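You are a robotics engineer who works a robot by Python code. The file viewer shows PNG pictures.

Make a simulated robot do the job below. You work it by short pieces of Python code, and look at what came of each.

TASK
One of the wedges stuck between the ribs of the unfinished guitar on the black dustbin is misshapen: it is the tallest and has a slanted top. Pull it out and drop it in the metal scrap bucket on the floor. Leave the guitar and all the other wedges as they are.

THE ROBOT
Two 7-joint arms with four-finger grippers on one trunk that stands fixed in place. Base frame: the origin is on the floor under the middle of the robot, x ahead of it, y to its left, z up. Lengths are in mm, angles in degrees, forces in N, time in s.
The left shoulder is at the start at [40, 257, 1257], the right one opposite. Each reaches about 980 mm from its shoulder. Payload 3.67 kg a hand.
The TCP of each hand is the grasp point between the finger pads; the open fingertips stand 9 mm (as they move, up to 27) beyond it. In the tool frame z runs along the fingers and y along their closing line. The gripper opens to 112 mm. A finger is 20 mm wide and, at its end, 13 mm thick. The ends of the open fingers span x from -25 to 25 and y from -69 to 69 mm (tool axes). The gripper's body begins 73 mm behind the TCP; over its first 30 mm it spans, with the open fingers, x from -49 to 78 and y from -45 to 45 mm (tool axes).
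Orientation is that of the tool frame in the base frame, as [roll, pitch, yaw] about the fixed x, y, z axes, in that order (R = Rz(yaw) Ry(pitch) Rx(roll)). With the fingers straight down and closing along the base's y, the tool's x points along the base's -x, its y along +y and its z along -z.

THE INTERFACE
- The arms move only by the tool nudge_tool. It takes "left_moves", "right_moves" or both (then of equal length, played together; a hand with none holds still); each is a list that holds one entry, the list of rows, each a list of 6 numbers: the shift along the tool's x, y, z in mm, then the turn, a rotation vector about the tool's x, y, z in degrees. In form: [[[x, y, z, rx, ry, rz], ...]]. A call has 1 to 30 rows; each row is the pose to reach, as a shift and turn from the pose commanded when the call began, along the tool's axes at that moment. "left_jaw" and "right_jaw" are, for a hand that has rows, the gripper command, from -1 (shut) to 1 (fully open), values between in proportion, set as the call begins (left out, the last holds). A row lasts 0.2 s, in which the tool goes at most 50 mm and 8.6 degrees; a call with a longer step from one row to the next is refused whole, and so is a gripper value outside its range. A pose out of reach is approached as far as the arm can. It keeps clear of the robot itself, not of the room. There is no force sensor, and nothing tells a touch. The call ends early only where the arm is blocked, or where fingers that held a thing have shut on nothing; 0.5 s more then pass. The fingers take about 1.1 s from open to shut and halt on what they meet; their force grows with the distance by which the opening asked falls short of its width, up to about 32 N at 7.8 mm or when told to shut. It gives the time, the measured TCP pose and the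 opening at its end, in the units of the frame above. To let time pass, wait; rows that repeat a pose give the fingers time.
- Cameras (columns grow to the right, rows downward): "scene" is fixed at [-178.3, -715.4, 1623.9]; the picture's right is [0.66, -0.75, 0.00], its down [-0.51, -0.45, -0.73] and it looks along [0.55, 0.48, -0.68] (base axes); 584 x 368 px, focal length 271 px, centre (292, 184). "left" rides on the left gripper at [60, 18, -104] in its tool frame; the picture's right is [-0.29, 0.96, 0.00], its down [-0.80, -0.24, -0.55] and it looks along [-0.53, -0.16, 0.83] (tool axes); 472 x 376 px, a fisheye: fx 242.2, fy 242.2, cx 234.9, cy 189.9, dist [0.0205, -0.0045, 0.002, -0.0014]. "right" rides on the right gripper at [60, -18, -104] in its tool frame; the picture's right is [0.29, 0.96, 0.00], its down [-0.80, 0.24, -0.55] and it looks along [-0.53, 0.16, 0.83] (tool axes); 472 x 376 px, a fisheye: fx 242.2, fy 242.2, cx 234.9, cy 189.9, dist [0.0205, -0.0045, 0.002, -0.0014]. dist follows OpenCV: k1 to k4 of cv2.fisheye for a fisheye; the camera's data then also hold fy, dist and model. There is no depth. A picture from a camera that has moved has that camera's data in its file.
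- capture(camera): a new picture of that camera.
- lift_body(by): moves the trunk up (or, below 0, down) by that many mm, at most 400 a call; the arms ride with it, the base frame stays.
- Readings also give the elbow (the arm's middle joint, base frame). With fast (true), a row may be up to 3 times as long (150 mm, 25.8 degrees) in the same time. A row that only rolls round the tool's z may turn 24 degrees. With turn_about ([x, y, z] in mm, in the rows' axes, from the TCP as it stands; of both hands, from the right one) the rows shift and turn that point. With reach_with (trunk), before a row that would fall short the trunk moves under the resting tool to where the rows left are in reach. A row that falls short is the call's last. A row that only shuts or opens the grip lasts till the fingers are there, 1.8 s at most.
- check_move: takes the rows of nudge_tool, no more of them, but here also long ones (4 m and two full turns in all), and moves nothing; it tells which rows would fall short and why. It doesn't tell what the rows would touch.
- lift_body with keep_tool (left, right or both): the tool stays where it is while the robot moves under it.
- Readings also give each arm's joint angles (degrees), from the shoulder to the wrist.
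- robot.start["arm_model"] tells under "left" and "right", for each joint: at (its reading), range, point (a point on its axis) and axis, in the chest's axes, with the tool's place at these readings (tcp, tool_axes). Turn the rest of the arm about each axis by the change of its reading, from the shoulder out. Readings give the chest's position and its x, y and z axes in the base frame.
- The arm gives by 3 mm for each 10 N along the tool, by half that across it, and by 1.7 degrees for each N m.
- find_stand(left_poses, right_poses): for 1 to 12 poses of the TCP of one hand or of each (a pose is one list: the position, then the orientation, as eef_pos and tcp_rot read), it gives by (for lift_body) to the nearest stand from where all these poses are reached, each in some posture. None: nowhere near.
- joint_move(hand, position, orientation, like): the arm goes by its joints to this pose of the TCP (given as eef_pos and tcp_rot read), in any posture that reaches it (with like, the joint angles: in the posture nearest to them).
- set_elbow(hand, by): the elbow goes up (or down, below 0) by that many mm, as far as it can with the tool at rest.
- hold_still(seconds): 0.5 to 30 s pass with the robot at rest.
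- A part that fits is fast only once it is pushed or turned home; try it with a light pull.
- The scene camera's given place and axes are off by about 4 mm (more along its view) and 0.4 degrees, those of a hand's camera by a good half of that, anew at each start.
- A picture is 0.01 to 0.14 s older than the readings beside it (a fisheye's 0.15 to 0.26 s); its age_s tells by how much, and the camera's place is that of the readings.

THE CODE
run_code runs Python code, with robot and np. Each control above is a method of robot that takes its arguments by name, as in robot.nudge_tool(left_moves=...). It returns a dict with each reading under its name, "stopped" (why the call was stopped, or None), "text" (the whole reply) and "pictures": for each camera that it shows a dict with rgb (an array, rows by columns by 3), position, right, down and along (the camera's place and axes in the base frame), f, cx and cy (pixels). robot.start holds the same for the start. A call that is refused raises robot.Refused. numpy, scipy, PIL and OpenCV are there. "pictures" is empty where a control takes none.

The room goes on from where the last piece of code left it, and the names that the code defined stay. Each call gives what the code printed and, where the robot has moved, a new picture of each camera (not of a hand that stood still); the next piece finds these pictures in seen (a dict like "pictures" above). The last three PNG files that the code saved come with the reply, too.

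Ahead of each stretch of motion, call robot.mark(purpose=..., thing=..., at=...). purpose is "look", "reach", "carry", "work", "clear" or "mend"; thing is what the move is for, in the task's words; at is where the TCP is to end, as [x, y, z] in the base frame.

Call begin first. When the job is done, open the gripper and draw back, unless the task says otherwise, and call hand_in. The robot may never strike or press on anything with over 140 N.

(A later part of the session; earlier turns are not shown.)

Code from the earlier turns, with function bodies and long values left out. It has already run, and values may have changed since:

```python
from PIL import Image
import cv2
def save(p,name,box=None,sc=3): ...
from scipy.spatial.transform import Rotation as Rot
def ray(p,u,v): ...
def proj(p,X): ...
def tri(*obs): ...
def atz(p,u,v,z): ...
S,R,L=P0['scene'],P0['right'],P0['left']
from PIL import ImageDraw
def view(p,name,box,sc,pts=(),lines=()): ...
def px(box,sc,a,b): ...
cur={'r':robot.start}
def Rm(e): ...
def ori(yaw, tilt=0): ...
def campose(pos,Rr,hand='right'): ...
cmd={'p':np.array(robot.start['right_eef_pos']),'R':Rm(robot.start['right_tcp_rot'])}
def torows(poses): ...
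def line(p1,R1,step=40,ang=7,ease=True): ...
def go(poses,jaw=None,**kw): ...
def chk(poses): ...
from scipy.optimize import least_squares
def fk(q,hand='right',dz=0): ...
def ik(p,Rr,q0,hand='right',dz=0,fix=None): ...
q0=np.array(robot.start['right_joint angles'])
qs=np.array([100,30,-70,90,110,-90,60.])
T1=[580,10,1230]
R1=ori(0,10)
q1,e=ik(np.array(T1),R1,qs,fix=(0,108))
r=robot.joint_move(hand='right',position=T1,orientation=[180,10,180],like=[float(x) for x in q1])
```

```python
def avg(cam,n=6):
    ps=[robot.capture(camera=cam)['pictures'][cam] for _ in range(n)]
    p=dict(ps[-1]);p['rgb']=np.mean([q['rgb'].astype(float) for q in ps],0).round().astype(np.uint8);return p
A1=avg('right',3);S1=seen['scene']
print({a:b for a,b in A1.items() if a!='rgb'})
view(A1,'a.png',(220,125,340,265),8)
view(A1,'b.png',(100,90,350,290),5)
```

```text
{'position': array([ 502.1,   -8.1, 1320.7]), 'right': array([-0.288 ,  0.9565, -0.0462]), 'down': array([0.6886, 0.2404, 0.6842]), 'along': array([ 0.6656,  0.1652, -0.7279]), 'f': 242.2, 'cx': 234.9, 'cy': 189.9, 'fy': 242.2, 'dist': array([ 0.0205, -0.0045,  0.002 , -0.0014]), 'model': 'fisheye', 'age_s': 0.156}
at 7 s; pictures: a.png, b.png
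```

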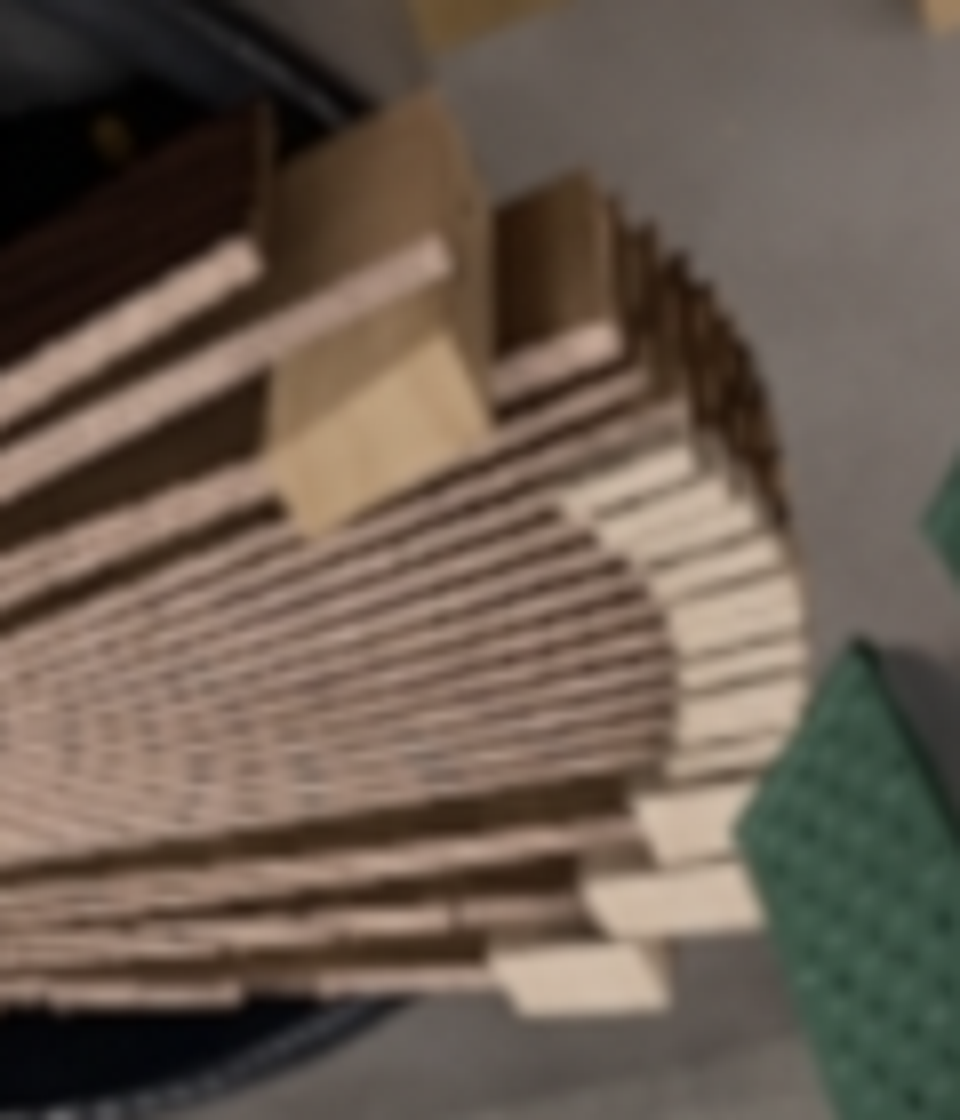

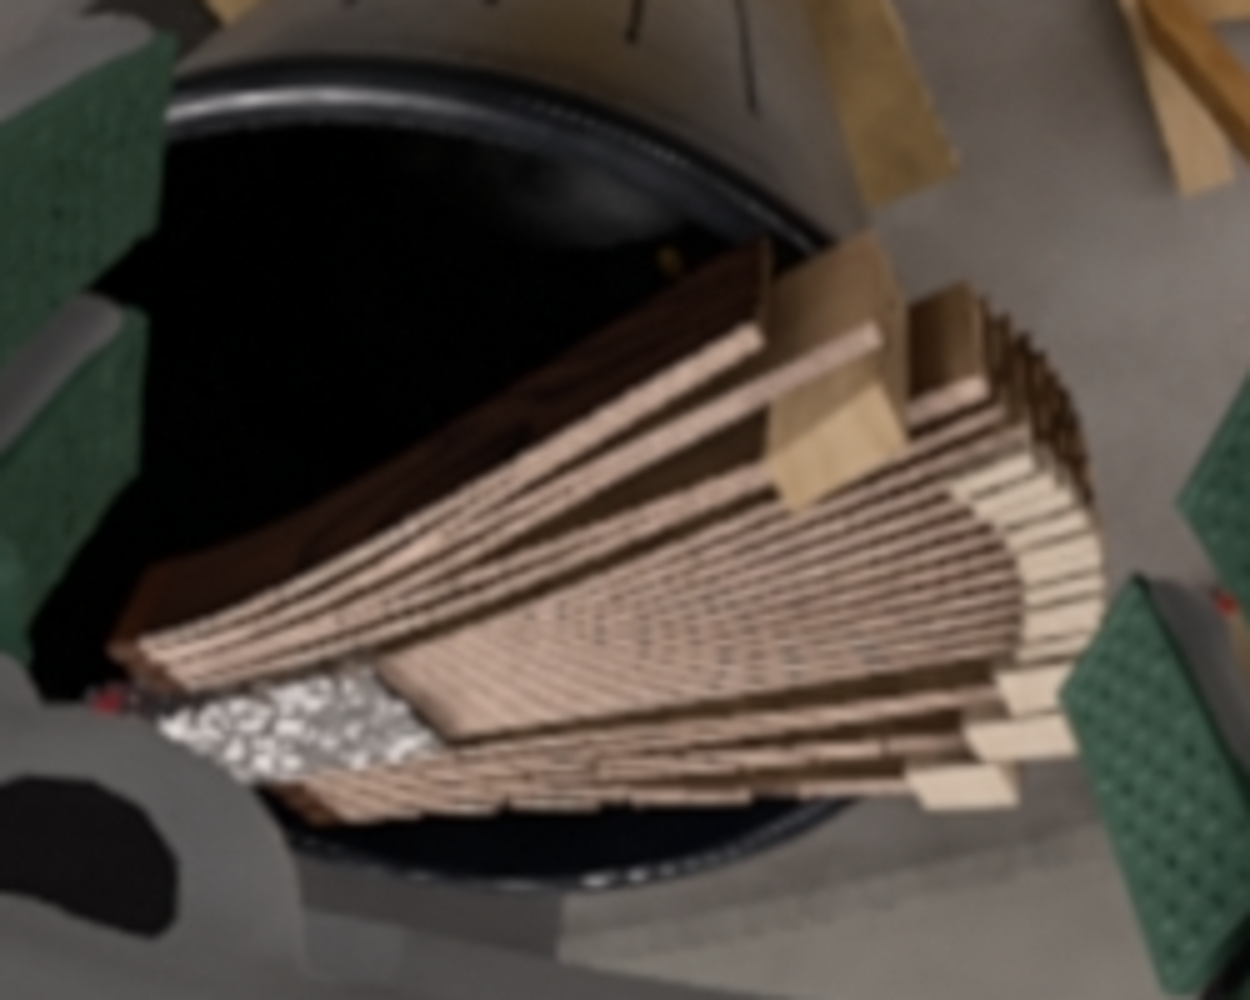

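```python
h=lambda a,b:(A1,*px((220,125),8,a,b))
sc=lambda a,b:(S,*px((265,65),14,a,b))
for n,a,b in (('A',(265,447),(397,415)),('B',(445,335),(283,452)),('C',(495,422),(283,428)),('D',(310,542),(392,395)),
  ('rib1 top',(245,237),(372,535)),('rib1 bot',(258,100),(368,665)),('rib2 bot',(425,92),(275,642)),('rib2 top',(435,238),(278,505)),
  ('far wedge',(580,980),(380,215)),('far2',(672,902),(297,238)),('near small',(625,482),(212,392))):
    print(n,tri(h(*a),sc(*b)))
im=Image.fromarray(S['rgb']).crop((272,76,304,116)).resize((32*28,40*28),Image.NEAREST);im.save('a.png')
view(A1,'b.png',(244,145,294,200),20)
```

```text
A (array([ 703.9,   61.6, 1079.8]), [5.2, 5.2])
B (array([ 675.6,   84. , 1071.9]), [3.3, 3.3])
C (array([ 692.6,  100.3, 1068.8]), [3.9, 3.9])
D (array([ 723.5,   78.6, 1075.7]), [3.3, 3.3])
rib1 top (array([ 682.3,   51.8, 1050.7]), [3.7, 3.7])
rib1 bot (array([ 682.5,   54.3, 1003.6]), [3.9, 3.9])
rib2 bot (array([ 667.1,   81.8, 1009. ]), [3.6, 3.6])
rib2 top (array([ 667.1,   79.4, 1058.1]), [3.8, 3.8])
far wedge (array([ 852.8,  198.5, 1062.8]), [4.4, 4.4])
far2 (array([ 807.5,  198.1, 1069.4]), [3.8, 3.8])
near small (array([ 689.4,  125.4, 1075.8]), [1.0, 1.0])
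at 7 s; pictures: a.png, b.png
```

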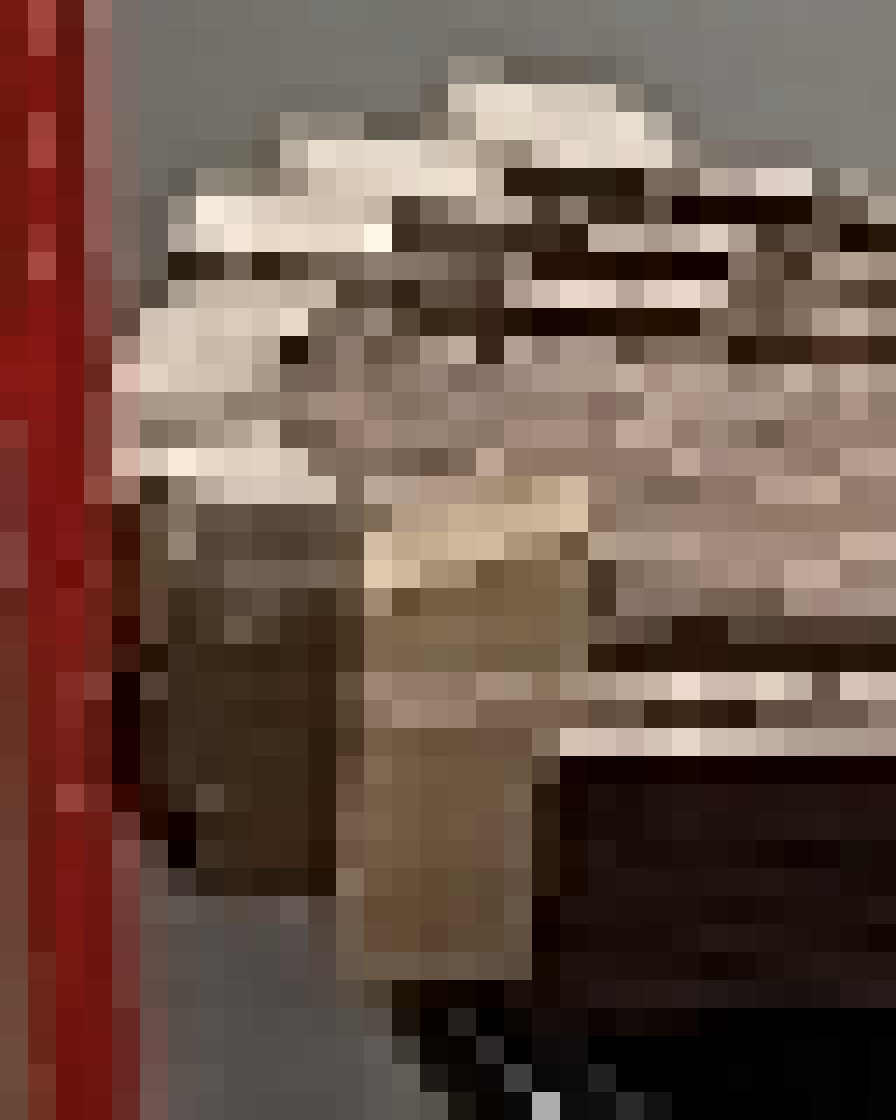

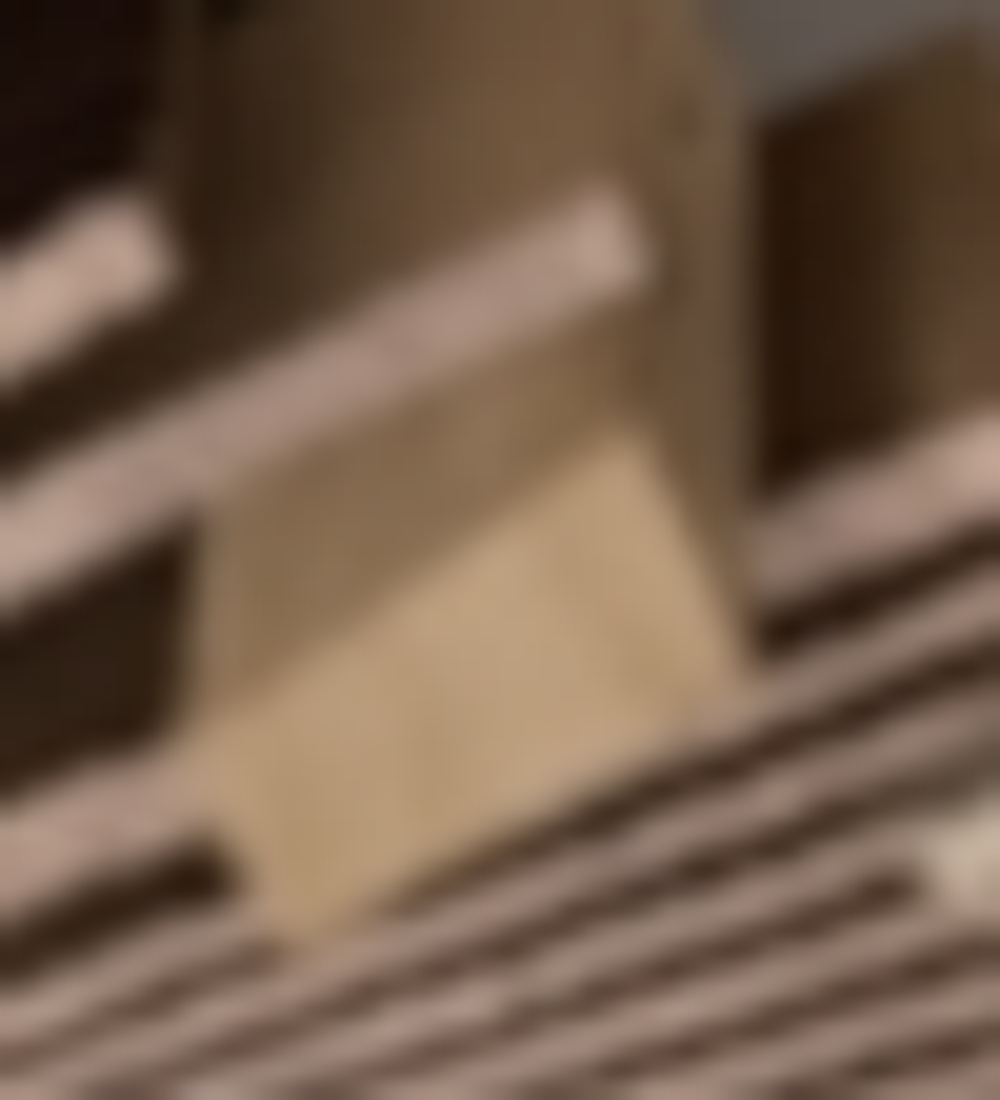

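```python
def rect(p,z,name,c,half=90,s=5):
    g=(np.arange(2*half*s)+.5)/s-half
    X=c[0]-g[:,None]+0*g[None,:];Y=c[1]-g[None,:]+0*g[:,None]
    uv=proj(p,np.stack([X,Y,z+0*X],-1)).astype(np.float32)
    im=Image.fromarray(cv2.remap(p['rgb'],uv[...,0],uv[...,1],cv2.INTER_CUBIC));d=ImageDraw.Draw(im)
    for k in range(-half+10,half,20):
        a=(half-k)*s
        d.line([(0,a),(12,a)],fill='cyan');d.text((14,a-5),str(c[0]+k),fill='cyan')
        d.line([(a,0),(a,12)],fill='cyan');d.text((a-8,14),str(c[1]+k),fill='cyan')
    im.save(name)
rect(A1,1055,'a.png',(730,100),110,4)
for a,b in (((0,480),(442,256)),((0,585),(612,340))):
    p,q=atz(*h(*a),1055),atz(*h(*b),1055);print(p,q,np.degrees(np.arctan2(*(p-q)[1::-1])))
T2=[692,78,1150];R2=ori(-42,0)
chk(line(T2,R2));
```

```text
[ 742.1   27.4 1055. ] [ 668.7   85.  1055. ] -38.122735994669654
[ 768.9   34.2 1055. ] [ 675.   120.1 1055. ] -42.45236864204621
every row is in reach
at 7 s; pictures: scene, a.png
```

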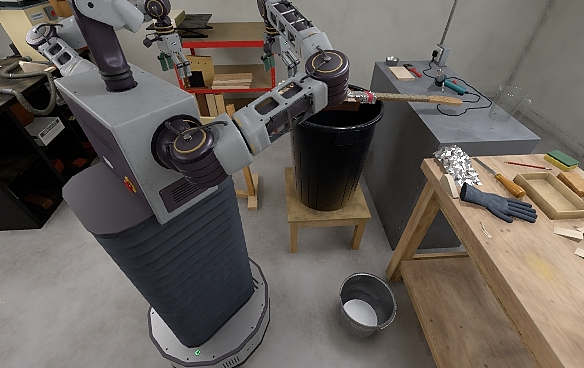

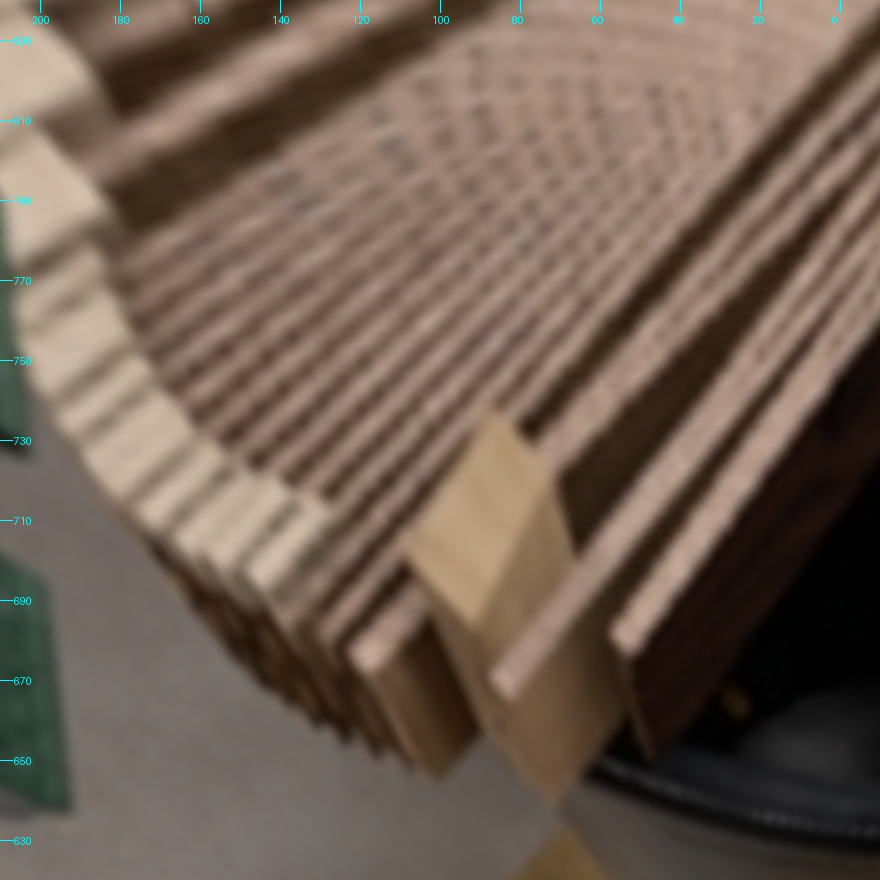

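```python
T2=[690,76,1152];R2=ori(-40,0)
robot.mark(purpose="reach",thing="the misshapen wedge",at=T2)
go(line(T2,R2),jaw=-0.1);
A2=avg('right',3)
print({a:b for a,b in A2.items() if a!='rgb'})
view(A2,'a.png',(120,50,360,290),5)
```

```text
clock: 9.7
left_eef_pos: [343.1, 367.8, 1204.8]
left_tcp_rot: [-179.9, 0.0, -180.0]
left_finger_gap: 112.0
left_joint angles: [32.9, 100.9, -6.1, 133.1, -64.3, 102.7, -137.7]
left_elbow: [31.7, 601.0, 1326.4]
right_eef_pos: [690.1, 77.9, 1151.0]
right_tcp_rot: [-179.9, -0.2, 140.2]
right_finger_gap: 50.3
right_joint angles: [99.7, -7.4, -87.7, 36.3, 94.9, -98.2, 84.0]
right_elbow: [378.7, -180.4, 1317.6]
right joints allow a turn about the tool's z of: [90.0, -250.0]
trunk travel left (down, up): [-378.0, 136.0]
chest position: [5.3, 3.8, 1255.9]
chest axes: [[1.0, 0.0, -0.0042], [0.0, 1.0, -0.0024], [0.0042, 0.0024, 1.0]]
{'position': array([ 631.9,  102.2, 1256. ]), 'right': array([ 0.3908,  0.9204, -0.002 ]), 'down': array([ 0.7689, -0.3253,  0.5504]), 'along': array([ 0.5059, -0.2166, -0.8349]), 'f': 242.2, 'cx': 234.9, 'cy': 189.9, 'fy': 242.2, 'dist': array([ 0.0205, -0.0045,  0.002 , -0.0014]), 'model': 'fisheye', 'age_s': 0.184}
at 10 s; pictures: scene, right, a.png
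```

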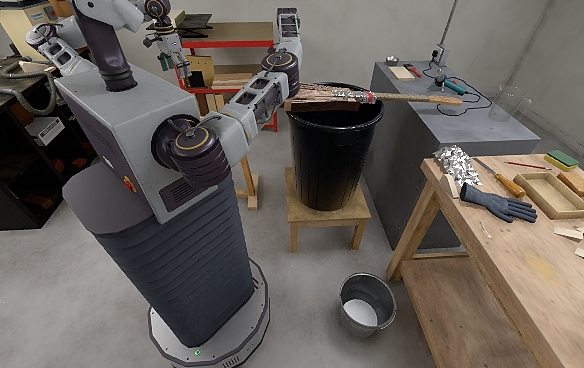

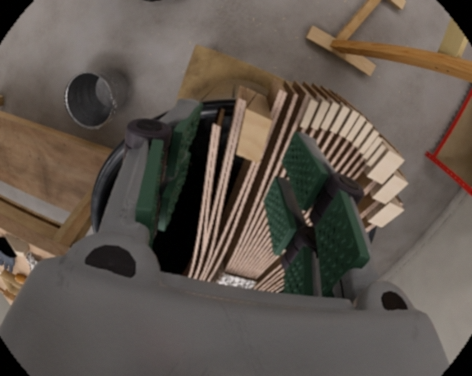

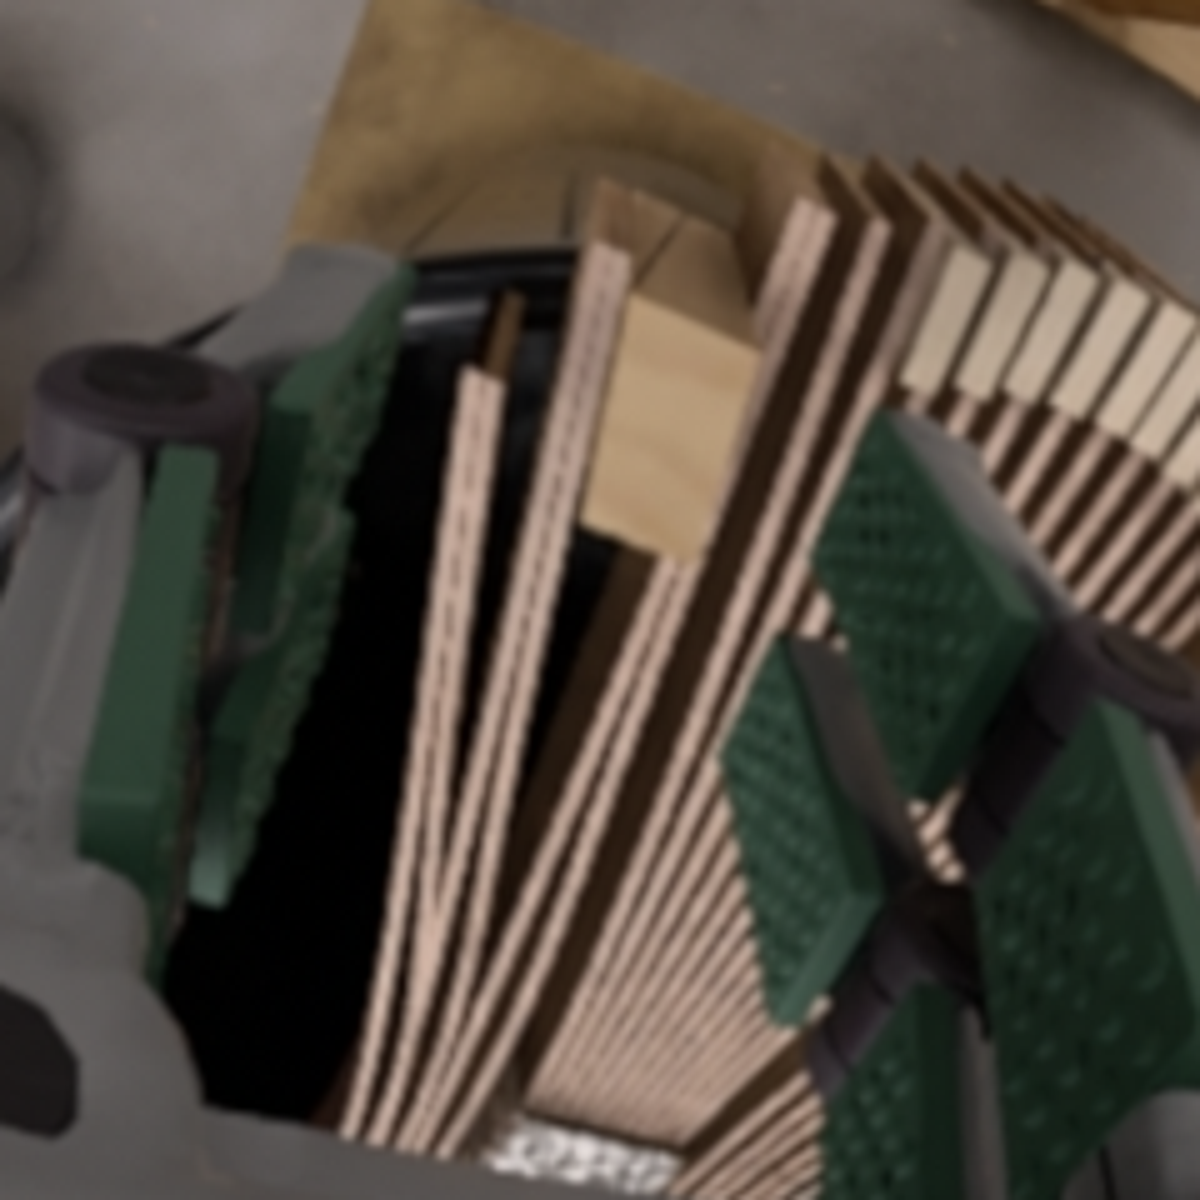

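```python
g=lambda a,b:(A2,*px((120,50),5,a,b))
K={}
for n,a,b in (('A',(265,447),(582,520)),('B',(445,335),(635,291)),('C',(495,422),(760,350)),('D',(310,542),(692,567)),
  ('rib1 top',(245,235),(465,365)),('rib1 bot',(258,100),(503,290)),('rib2 bot',(425,92),(600,178)),('rib2 top',(437,235),(590,238)),('rib3 top',(607,320),(802,197)),('rib3 top b',(622,352),(835,212)),
  ('small near neck',(553,497),(902,380)),('small near tail',(682,445),(960,243))):
    K[n]=tri(h(*a),g(*b));print(n,K[n])
view(A2,'a.png',(290,70,420,240),7)
# fingertips in tool frame, from the known opening
tp=np.array(cur['r']['right_eef_pos']);tR=Rm(cur['r']['right_tcp_rot'])
for n,uv,y in (('R near outer',(885,412),25.15),('R near inner',(812,555),25.15),('R far inner',(780,635),25.15),('R far outer',(722,755),25.15),('L near outer',(415,266),-25.15),('L far inner',(353,515),-25.15)):
    o,d=ray(*g(*uv));o=tR.inv().apply(o-tp);d=tR.inv().apply(d);print(n,(o+d*(y-o[1])/d[1]).round(1),[(o+d*(z-o[2])/d[2]).round(1) for z in (25,)])
```

```text
A (array([ 713.6,   68.4, 1062.1]), [1.0, 1.0])
B (array([ 681.3,   91.1, 1058.1]), [0.6, 0.6])
C (array([ 698.8,  107.6, 1055.7]), [0.4, 0.4])
D (array([ 728.5,   82.9, 1066.1]), [0.3, 0.3])
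rib1 top (array([ 686.4,   56.1, 1038.4]), [0.1, 0.1])
rib1 bot (array([687.1,  60. , 987.6]), [0.8, 0.8])
rib2 bot (array([671.6,  89.6, 992.3]), [1.3, 1.3])
rib2 top (array([ 672.8,   86.9, 1042.1]), [0.1, 0.1])
rib3 top (array([ 680.1,  124.2, 1040.8]), [0.4, 0.4])
rib3 top b (array([ 683.9,  128.6, 1043.8]), [0.3, 0.3])
small near neck (array([ 716.8,  129.7, 1048.4]), [0.7, 0.7])
small near tail (array([ 695.4,  146.7, 1049.9]), [0.9, 0.9])
R near outer [28.8 25.2 16.4] [array([26.5, 28.3, 25. ])]
R near inner [ 8.9 25.2 19.7] [array([ 6.7, 27. , 25. ])]
R far inner [-1.8 25.2 18.7] [array([-5. , 27.4, 25. ])]
R far outer [-21.2  25.2  20. ] [array([-24.5,  26.9,  25. ])]
L near outer [ 34.8 -25.2  -4.9] [array([ 27. , -27.1,  25. ])]
L far inner [ 11.3 -25.2  -6. ] [array([ -4.2, -27.2,  25. ])]
at 10 s; pictures: a.png
```

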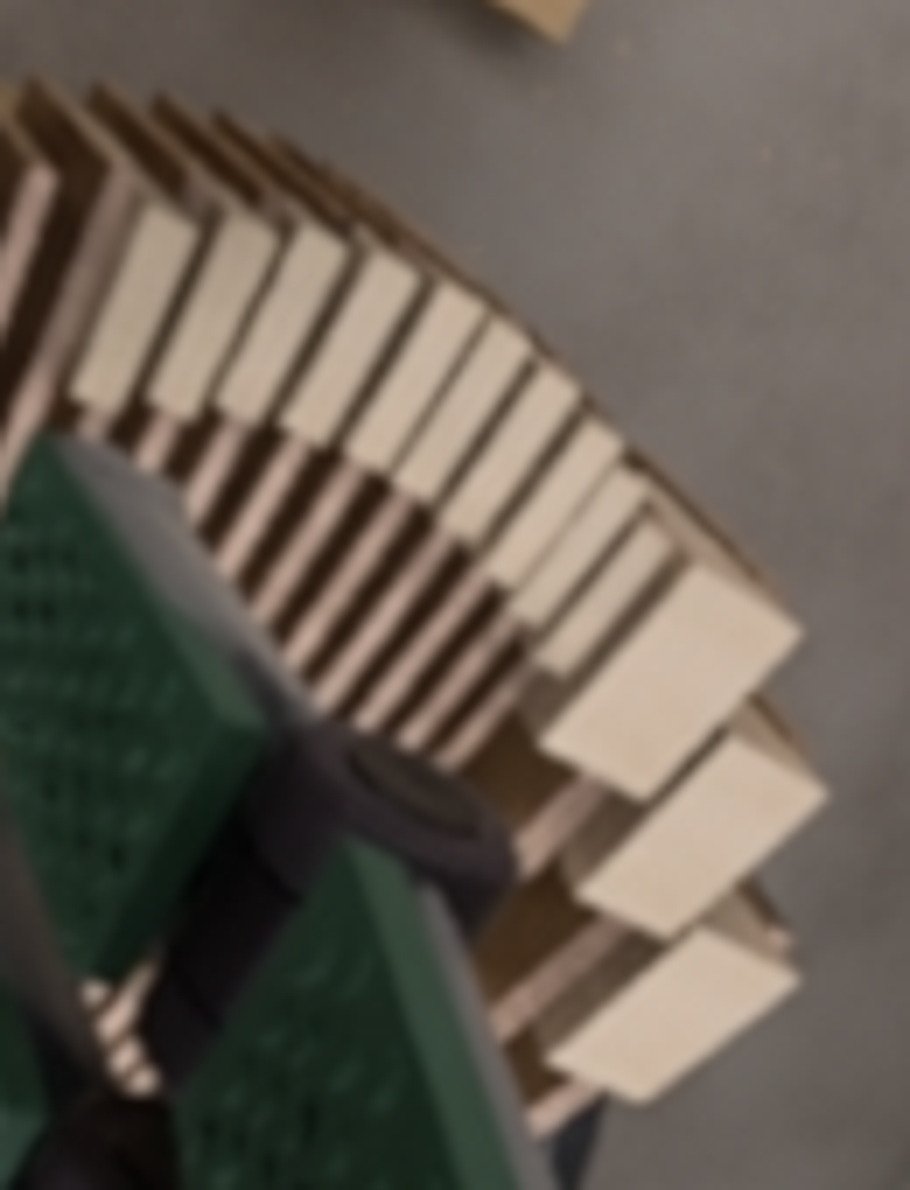

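```python
g2=lambda a,b:(A2,*px((290,70),7,a,b))
for n,a,b in (('w1 A',(632,798),(540,742)),('w1 D',(662,866),(640,802)),('w2 A',(582,880),(578,892)),('w2 D',(612,940),(668,938)),
   ('w3 A',(488,953),(548,1057)),('w3 D',(520,1016),(640,1102)),('w3 C',(672,1008),(800,977)),('w3 B',(637,943),(705,928))):
    print(n,tri(h(*a),g2(*b)))
# model fit of the wedge top
view(A2,'a.png',(225,80,295,170),13)
rect(A2,1061,'b.png',(705,87),50,9)
rect(A1,1061,'c.png',(705,87),50,9)
```

```text
w1 A (array([ 799.3,  189.5, 1044.3]), [0.4, 0.4])
w1 D (array([ 812.8,  203.9, 1050.9]), [0.4, 0.4])
w2 A (array([ 836.7,  196. , 1040. ]), [0.5, 0.5])
w2 D (array([ 850.3,  211.1, 1045.6]), [0.2, 0.3])
w3 A (array([ 875.7,  188.5, 1038.3]), [0.7, 0.7])
w3 D (array([ 892.4,  205.7, 1043.8]), [0.3, 0.3])
w3 C (array([ 869. ,  238.3, 1049.6]), [0.4, 0.4])
w3 B (array([ 855.9,  221.6, 1041. ]), [0.5, 0.6])
at 10 s; pictures: a.png, b.png, c.png
```

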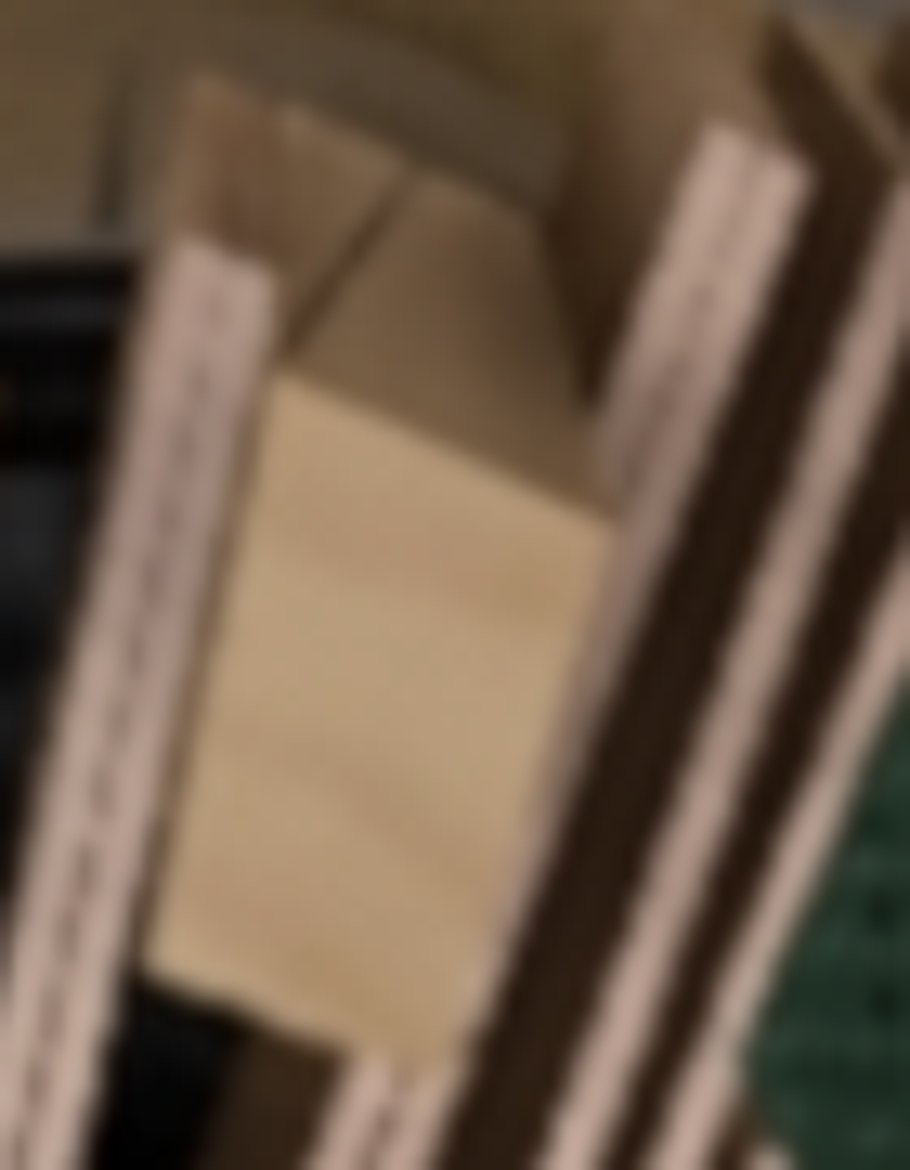

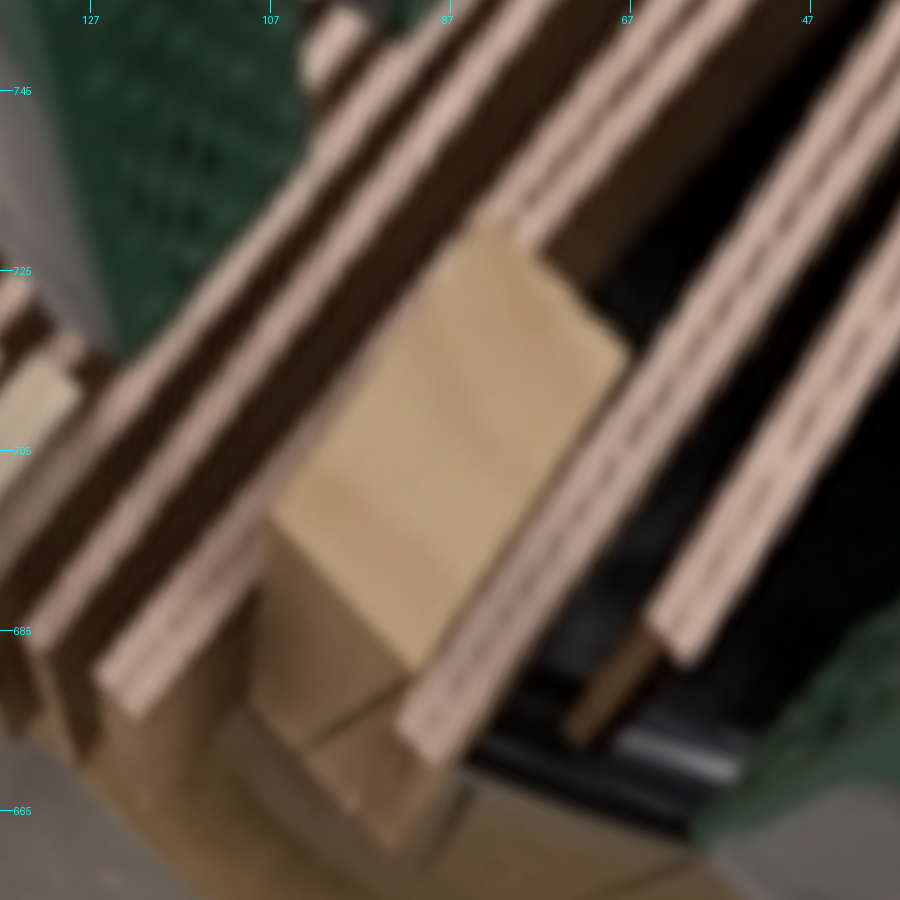

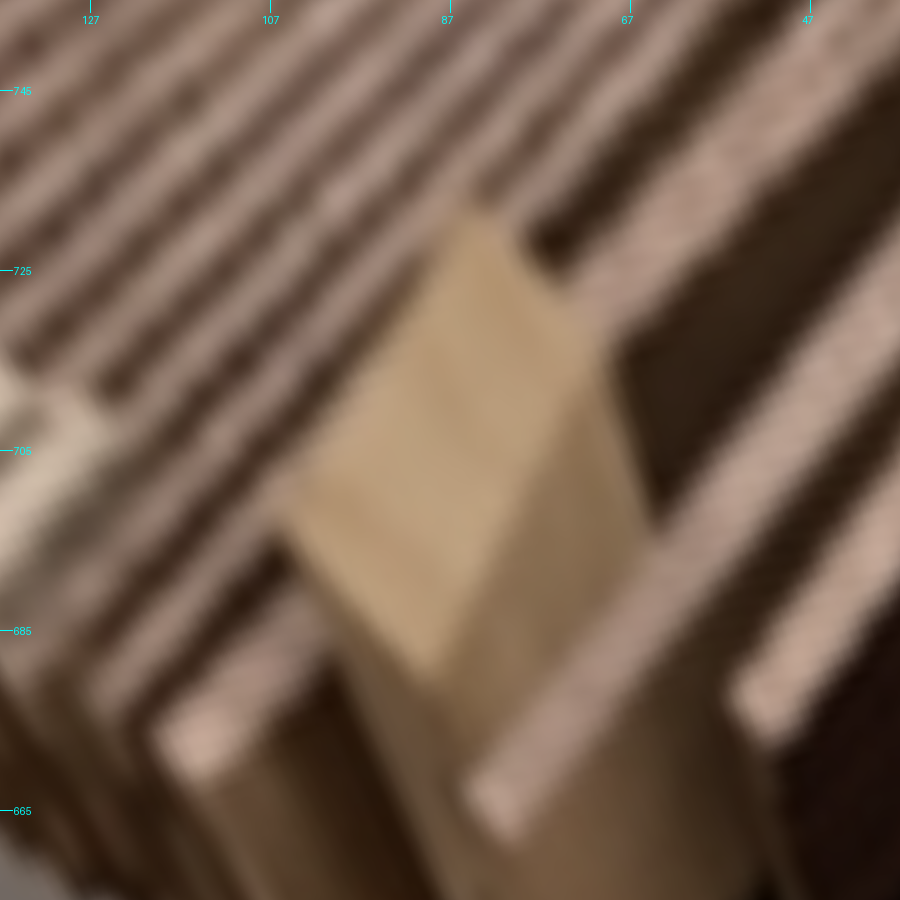

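```python
S2=seen['scene']
g3=lambda a,b:(A2,*px((225,80),13,a,b))
h3=lambda a,b:(A1,*px((244,145),20,a,b))
obs={'A':[h3(178,725),g3(143,972),sc(397,415)],'B':[h3(630,425),g3(277,368),sc(283,452)],'C':[h3(755,672),g3(618,522),sc(283,428)],'D':[h3(292,965),g3(440,1088),sc(392,395)],
 'r1':[h3(150,225),g(485,372),sc(372,530)],'r2':[h3(632,228),g3(226,255),sc(278,500)],'r3':[h(614,336),g3(760,147)],
 'r1b':[h(258,100),g(503,290),sc(368,665)],'r2b':[h(425,92),g(600,178),sc(275,642)],
 's1':[h(553,497),g(902,380)],'s2':[h(682,445),g(960,243)],
 'w1A':[h(632,798),g2(540,742)],'w1D':[h(662,866),g2(640,802)],'w2A':[h(582,880),g2(578,892)],'w2D':[h(612,940),g2(668,938)],
 'w3':[h(580,980),g2(673,1016),sc(380,215)]}
cams=[A1,A2,S];names=list(obs);X0=np.array([tri(*obs[n][:2])[0] for n in names])
def adj(p,local,world):
    q=dict(p);M=np.array([p['right'],p['down'],p['along']]).T
    q['position']=p['position']+M@local[:3]+world[:3]
    M=Rot.from_rotvec(world[3:],degrees=True).as_matrix()@M@Rot.from_rotvec(local[3:],degrees=True).as_matrix()
    q['right'],q['down'],q['along']=M.T;return q
def res(x):
    m,w1,w2,s_=x[:6],x[6:12],x[12:18],x[18:24];X=x[24:].reshape(-1,3)
    cs={id(A1):adj(A1,m,w1),id(A2):adj(A2,m,w2),id(S):adj(S,s_,np.zeros(6))}
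    e=[m/np.array([1.5,1.5,2.5,.2,.2,.2]),w1/np.array([.5]*3+[.12]*3),w2/np.array([.5]*3+[.12]*3),s_/np.array([3,3,5,.35,.35,.35])]
    for n,Xi in zip(names,X):
        for p,u,v in obs[n]: e.append((proj(cs[id(p)],Xi)-[u,v])/0.6)
    z=dict(zip(names,X[:,2]))
    e.append(np.array([z['r1']-z['r2'],z['r2']-z['r3'],z['w1A']-z['w1D'],z['w2A']-z['w2D'],z['s1']-z['s2'],z['r1b']-z['r2b'],z['A']-z['D'],z['B']-z['C']])/0.7)
    return np.concatenate(e)
so=least_squares(res,np.r_[np.zeros(24),X0.ravel()])
sd=np.sqrt(np.diag(np.linalg.inv(so.jac.T@so.jac)))
print(so.cost,so.x[:24].round(2).reshape(4,6))
for n,X,d in zip(names,so.x[24:].reshape(-1,3),sd[24:].reshape(-1,3)):print(n,X.round(1),d.round(1))
```

```text
13.972042942552402 [[-0.42  0.79  1.33 -0.15 -0.03 -0.02]
 [ 0.08  0.09  0.13  0.04 -0.03 -0.01]
 [-0.06 -0.09 -0.1  -0.05 -0.    0.02]
 [-0.5   0.98  0.14 -0.24 -0.14 -0.01]]
A [ 712.7   67.2 1069. ] [1.6 1.5 3. ]
B [ 681.3   89.5 1061.4] [1.5 1.6 3.1]
C [ 698.7  106.1 1061.3] [1.5 1.7 3.1]
D [ 728.8   82.1 1069.2] [1.7 1.6 3.1]
r1 [ 688.8   58.2 1044.3] [1.5 1.5 3. ]
r2 [ 676.7   88.6 1044.7] [1.5 1.6 3. ]
r3 [ 682.8  124.6 1045. ] [1.5 1.9 3.1]
r1b [686.5  59.5 995.1] [1.6 1.6 3.4]
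r2b [672.5  88.7 995.4] [1.6 1.7 3.4]
s1 [ 715.1  127.5 1054.5] [1.8 2.  3.6]
s2 [ 694.9  144.5 1054.6] [1.6 2.2 3.6]
w1A [ 790.   182.1 1057. ] [4.7 3.7 6. ]
w1D [ 808.5  199.1 1057.1] [5.2 4.1 6. ]
w2A [ 824.8  187.9 1053.7] [6.4 4.2 6.8]
w2D [ 843.   205.1 1053.7] [6.9 4.7 6.8]
w3 [ 860.5  205.3 1055. ] [7.2 4.7 6.5]
at 10 s; pictures: none, as the robot has not moved
```

```python
RG=ori(-38,0)
G=np.array([705.3,85,1076.5])
robot.mark(purpose="reach",thing="the misshapen wedge",at=[705,86,1075])
path=[([695,79,1143],ori(-39.3)),([701,82.5,1127],ori(-38.5)),([704.5,84.5,1110],RG),([705.3,85,1095],RG),([705.3,85,1083],RG),(G,RG)]
go(path,jaw=-0.32);
A3=avg('right',3)
view(A3,'a.png',(150,70,360,290),5)
```

```text
clock: 12.0
left_eef_pos: [343.1, 367.8, 1204.7]
left_tcp_rot: [-179.9, 0.0, -180.0]
left_finger_gap: 112.0
left_joint angles: [32.9, 100.9, -6.1, 133.1, -64.3, 102.8, -137.7]
left_elbow: [31.7, 601.0, 1326.4]
right_eef_pos: [703.9, 86.7, 1076.6]
right_tcp_rot: [-179.7, 0.3, 141.7]
right_finger_gap: 37.6
right_joint angles: [93.5, -11.5, -88.7, 29.6, 90.8, -93.3, 79.4]
right_elbow: [377.6, -155.1, 1277.4]
right joints allow a turn about the tool's z of: [90.0, -250.0]
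trunk travel left (down, up): [-378.0, 136.0]
chest position: [5.3, 3.9, 1255.9]
chest axes: [[1.0, 0.0, -0.0042], [0.0, 1.0, -0.0024], [0.0042, 0.0024, 1.0]]
at 12 s; pictures: scene, right, a.png
```

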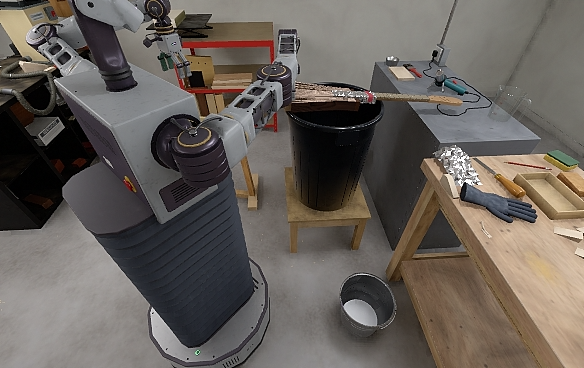

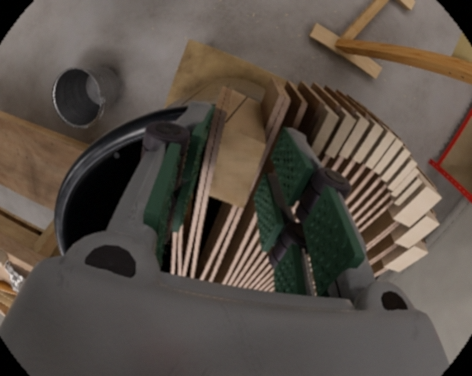

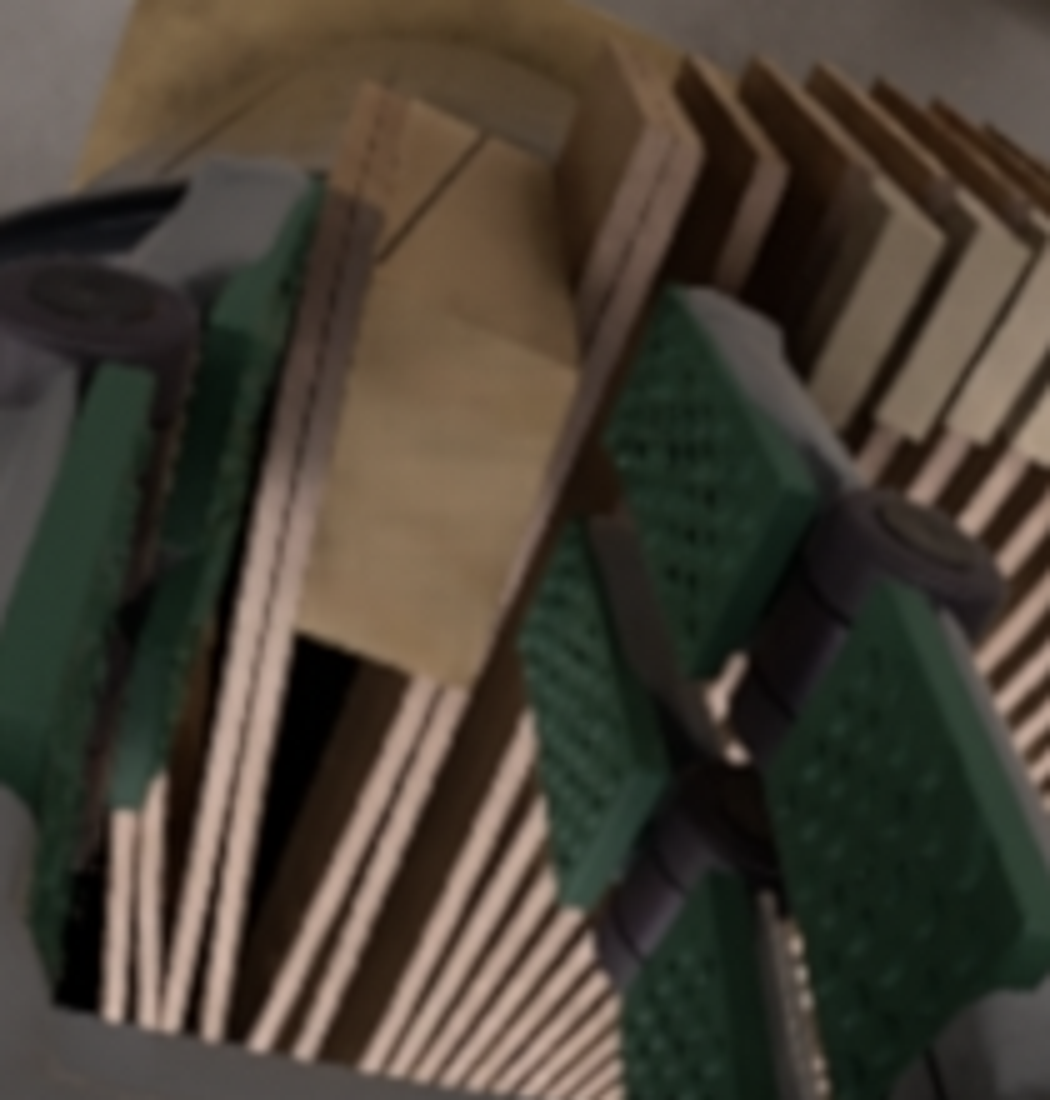

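```python
k=lambda a,b:(A3,*px((150,70),5,a,b))
obs['A'].append(k(298,630));obs['C'].append(k(578,372));obs['D'].append(k(468,690));obs['r2'].append(k(358,200));obs['r3'].append(k(677,138));obs['r2b'].append(k(365,82));obs['s2'].append(k(897,205))
def res(x):
    m,w1,w2,s_,w3=x[:30].reshape(5,6);X=x[30:].reshape(-1,3)
    cs={id(A1):adj(A1,m,w1),id(A2):adj(A2,m,w2),id(A3):adj(A3,m,w3),id(S):adj(S,s_,np.zeros(6))}
    e=[m/np.array([1.5,1.5,2.5,.2,.2,.2]),s_/np.array([3,3,5,.35,.35,.35])]+[w/np.array([.6]*3+[.15]*3) for w in(w1,w2,w3)]
    for n,Xi in zip(names,X):
        for p,u,v in obs[n]: e.append((proj(cs[id(p)],Xi)-[u,v])/0.6)
    z=dict(zip(names,X[:,2]))
    e.append(np.array([z['r1']-z['r2'],z['r2']-z['r3'],z['w1A']-z['w1D'],z['w2A']-z['w2D'],z['s1']-z['s2'],z['r1b']-z['r2b'],z['A']-z['D'],z['B']-z['C']])/0.7)
    return np.concatenate(e)
so=least_squares(res,np.r_[np.zeros(30),X0.ravel()])
sd=np.sqrt(np.diag(np.linalg.inv(so.jac.T@so.jac)))
print(so.cost,so.x[:30].round(2).reshape(5,6))
tp=np.array(cur['r']['right_eef_pos']);tR=Rm(cur['r']['right_tcp_rot'])
for n,X,d in zip(names,so.x[30:].reshape(-1,3),sd[30:].reshape(-1,3)):print(n,X.round(1),d.round(1),'tool',tR.inv().apply(X-tp).round(1))
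A3c=adj(A3,so.x[:6],so.x[24:30])
for n,uv in (('R near outer',(668,287)),('R near inner',(603,438)),('R far inner',(570,520)),('R far outer',(520,643)),('L near outer',(326,176))):
    o,d=ray(A3c,*k(*uv)[1:]);o=tR.inv().apply(o-tp);d=tR.inv().apply(d);print(n,[(o+d*(z-o[2])/d[2]).round(1) for z in (20,23,26)])
```

```text
18.07228904903169 [[-0.43  0.9   1.59 -0.11 -0.05 -0.03]
 [ 0.1   0.15  0.16  0.06 -0.01  0.01]
 [-0.48 -0.43 -0.14 -0.12  0.1   0.01]
 [-0.49  0.8   0.19 -0.21 -0.16 -0.02]
 [ 0.4   0.28  0.01  0.03 -0.09 -0.01]]
A [ 711.7   66.8 1070.6] [1.5 1.4 2.5] tool [-18.4 -10.7   6.1]
B [ 679.9   88.9 1063.4] [1.5 1.4 2.7] tool [ 20.2 -13.   13.2]
C [ 697.1  104.9 1063.4] [1.5 1.5 2.7] tool [16.7 10.2 13.1]
D [ 726.8   81.4 1070.7] [1.6 1.4 2.5] tool [-21.2  10.1   5.9]
r1 [ 687.6   57.8 1046. ] [1.5 1.4 2.6] tool [ -4.9 -32.6  30.8]
r2 [ 675.8   88.  1046.4] [1.4 1.4 2.6] tool [ 23.  -16.3  30.1]
r3 [ 681.5  123.6 1046.7] [1.5 1.6 2.7] tool [40.6 15.2 29.6]
r1b [685.1  59.1 997.4] [1.6 1.5 2.9] tool [ -2.  -32.9  79.4]
r2b [670.7  88.2 997.7] [1.5 1.5 2.9] tool [ 27.4 -19.   78.9]
s1 [ 713.5  126.4 1056.4] [1.8 1.7 3.2] tool [17.2 37.2 20. ]
s2 [ 693.2  143.4 1056.4] [1.6 1.8 3.2] tool [43.6 38.  19.8]
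w1A [ 786.3  179.8 1060.1] [4.2 2.9 5.2] tool [ -6.9 124.2  15.9]
w1D [ 804.4  196.4 1060.2] [4.6 3.3 5.2] tool [-10.8 148.5  15.7]
w2A [ 820.   185.2 1057.2] [5.6 3.3 6. ] tool [-30.  149.4  18.8]
w2D [ 837.8  202.1 1057.2] [6.1 3.8 6. ] tool [-33.5 173.7  18.7]
w3 [ 855.   202.2 1058.4] [6.4 3.9 5.7] tool [-46.9 184.4  17.5]
R near outer [array([26.4, 17.7, 20. ]), array([25.6, 18.6, 23. ]), array([24.8, 19.5, 26. ])]
R near inner [array([ 7.2, 17.3, 20. ]), array([ 6. , 18.2, 23. ]), array([ 4.7, 19.1, 26. ])]
R far inner [array([-3.9, 17.4, 20. ]), array([-5.5, 18.3, 23. ]), array([-7. , 19.2, 26. ])]
R far outer [array([-22.4,  17.6,  20. ]), array([-24.4,  18.5,  23. ]), array([-26.4,  19.4,  26. ])]
L near outer [array([ 27.3, -20.3,  20. ]), array([ 26.5, -20.3,  23. ]), array([ 25.7, -20.3,  26. ])]
at 12 s; pictures: none, as the robot has not moved
```

```python
robot.mark(purpose="reach",thing="the misshapen wedge",at=[705,86,1076])
go([(G,RG)],jaw=-1);
A4=avg('right',3);S4=avg('scene',3)
view(A4,'a.png',(150,70,360,290),5)
chk([(G+[0,0,z],RG) for z in (5,15,30,50,70,90)]);
```

```text
clock: 12.8
left_eef_pos: [343.2, 367.6, 1204.8]
left_tcp_rot: [-179.9, 0.0, -180.0]
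left_finger_gap: 112.0
left_joint angles: [32.9, 100.9, -6.1, 133.1, -64.3, 102.8, -137.7]
left_elbow: [31.7, 601.0, 1326.4]
right_eef_pos: [704.9, 86.1, 1077.0]
right_tcp_rot: [-179.6, -0.4, 142.0]
right_finger_gap: 23.8
right_joint angles: [93.5, -12.1, -88.4, 28.2, 91.0, -93.5, 78.5]
right_elbow: [376.9, -149.4, 1276.8]
right joints allow a turn about the tool's z of: [90.0, -250.0]
trunk travel left (down, up): [-378.0, 136.0]
chest position: [5.5, 3.8, 1255.9]
chest axes: [[1.0, 0.0, -0.0043], [0.0, 1.0, -0.0024], [0.0043, 0.0024, 1.0]]
every row is in reach
at 13 s; pictures: scene, right, a.png
```

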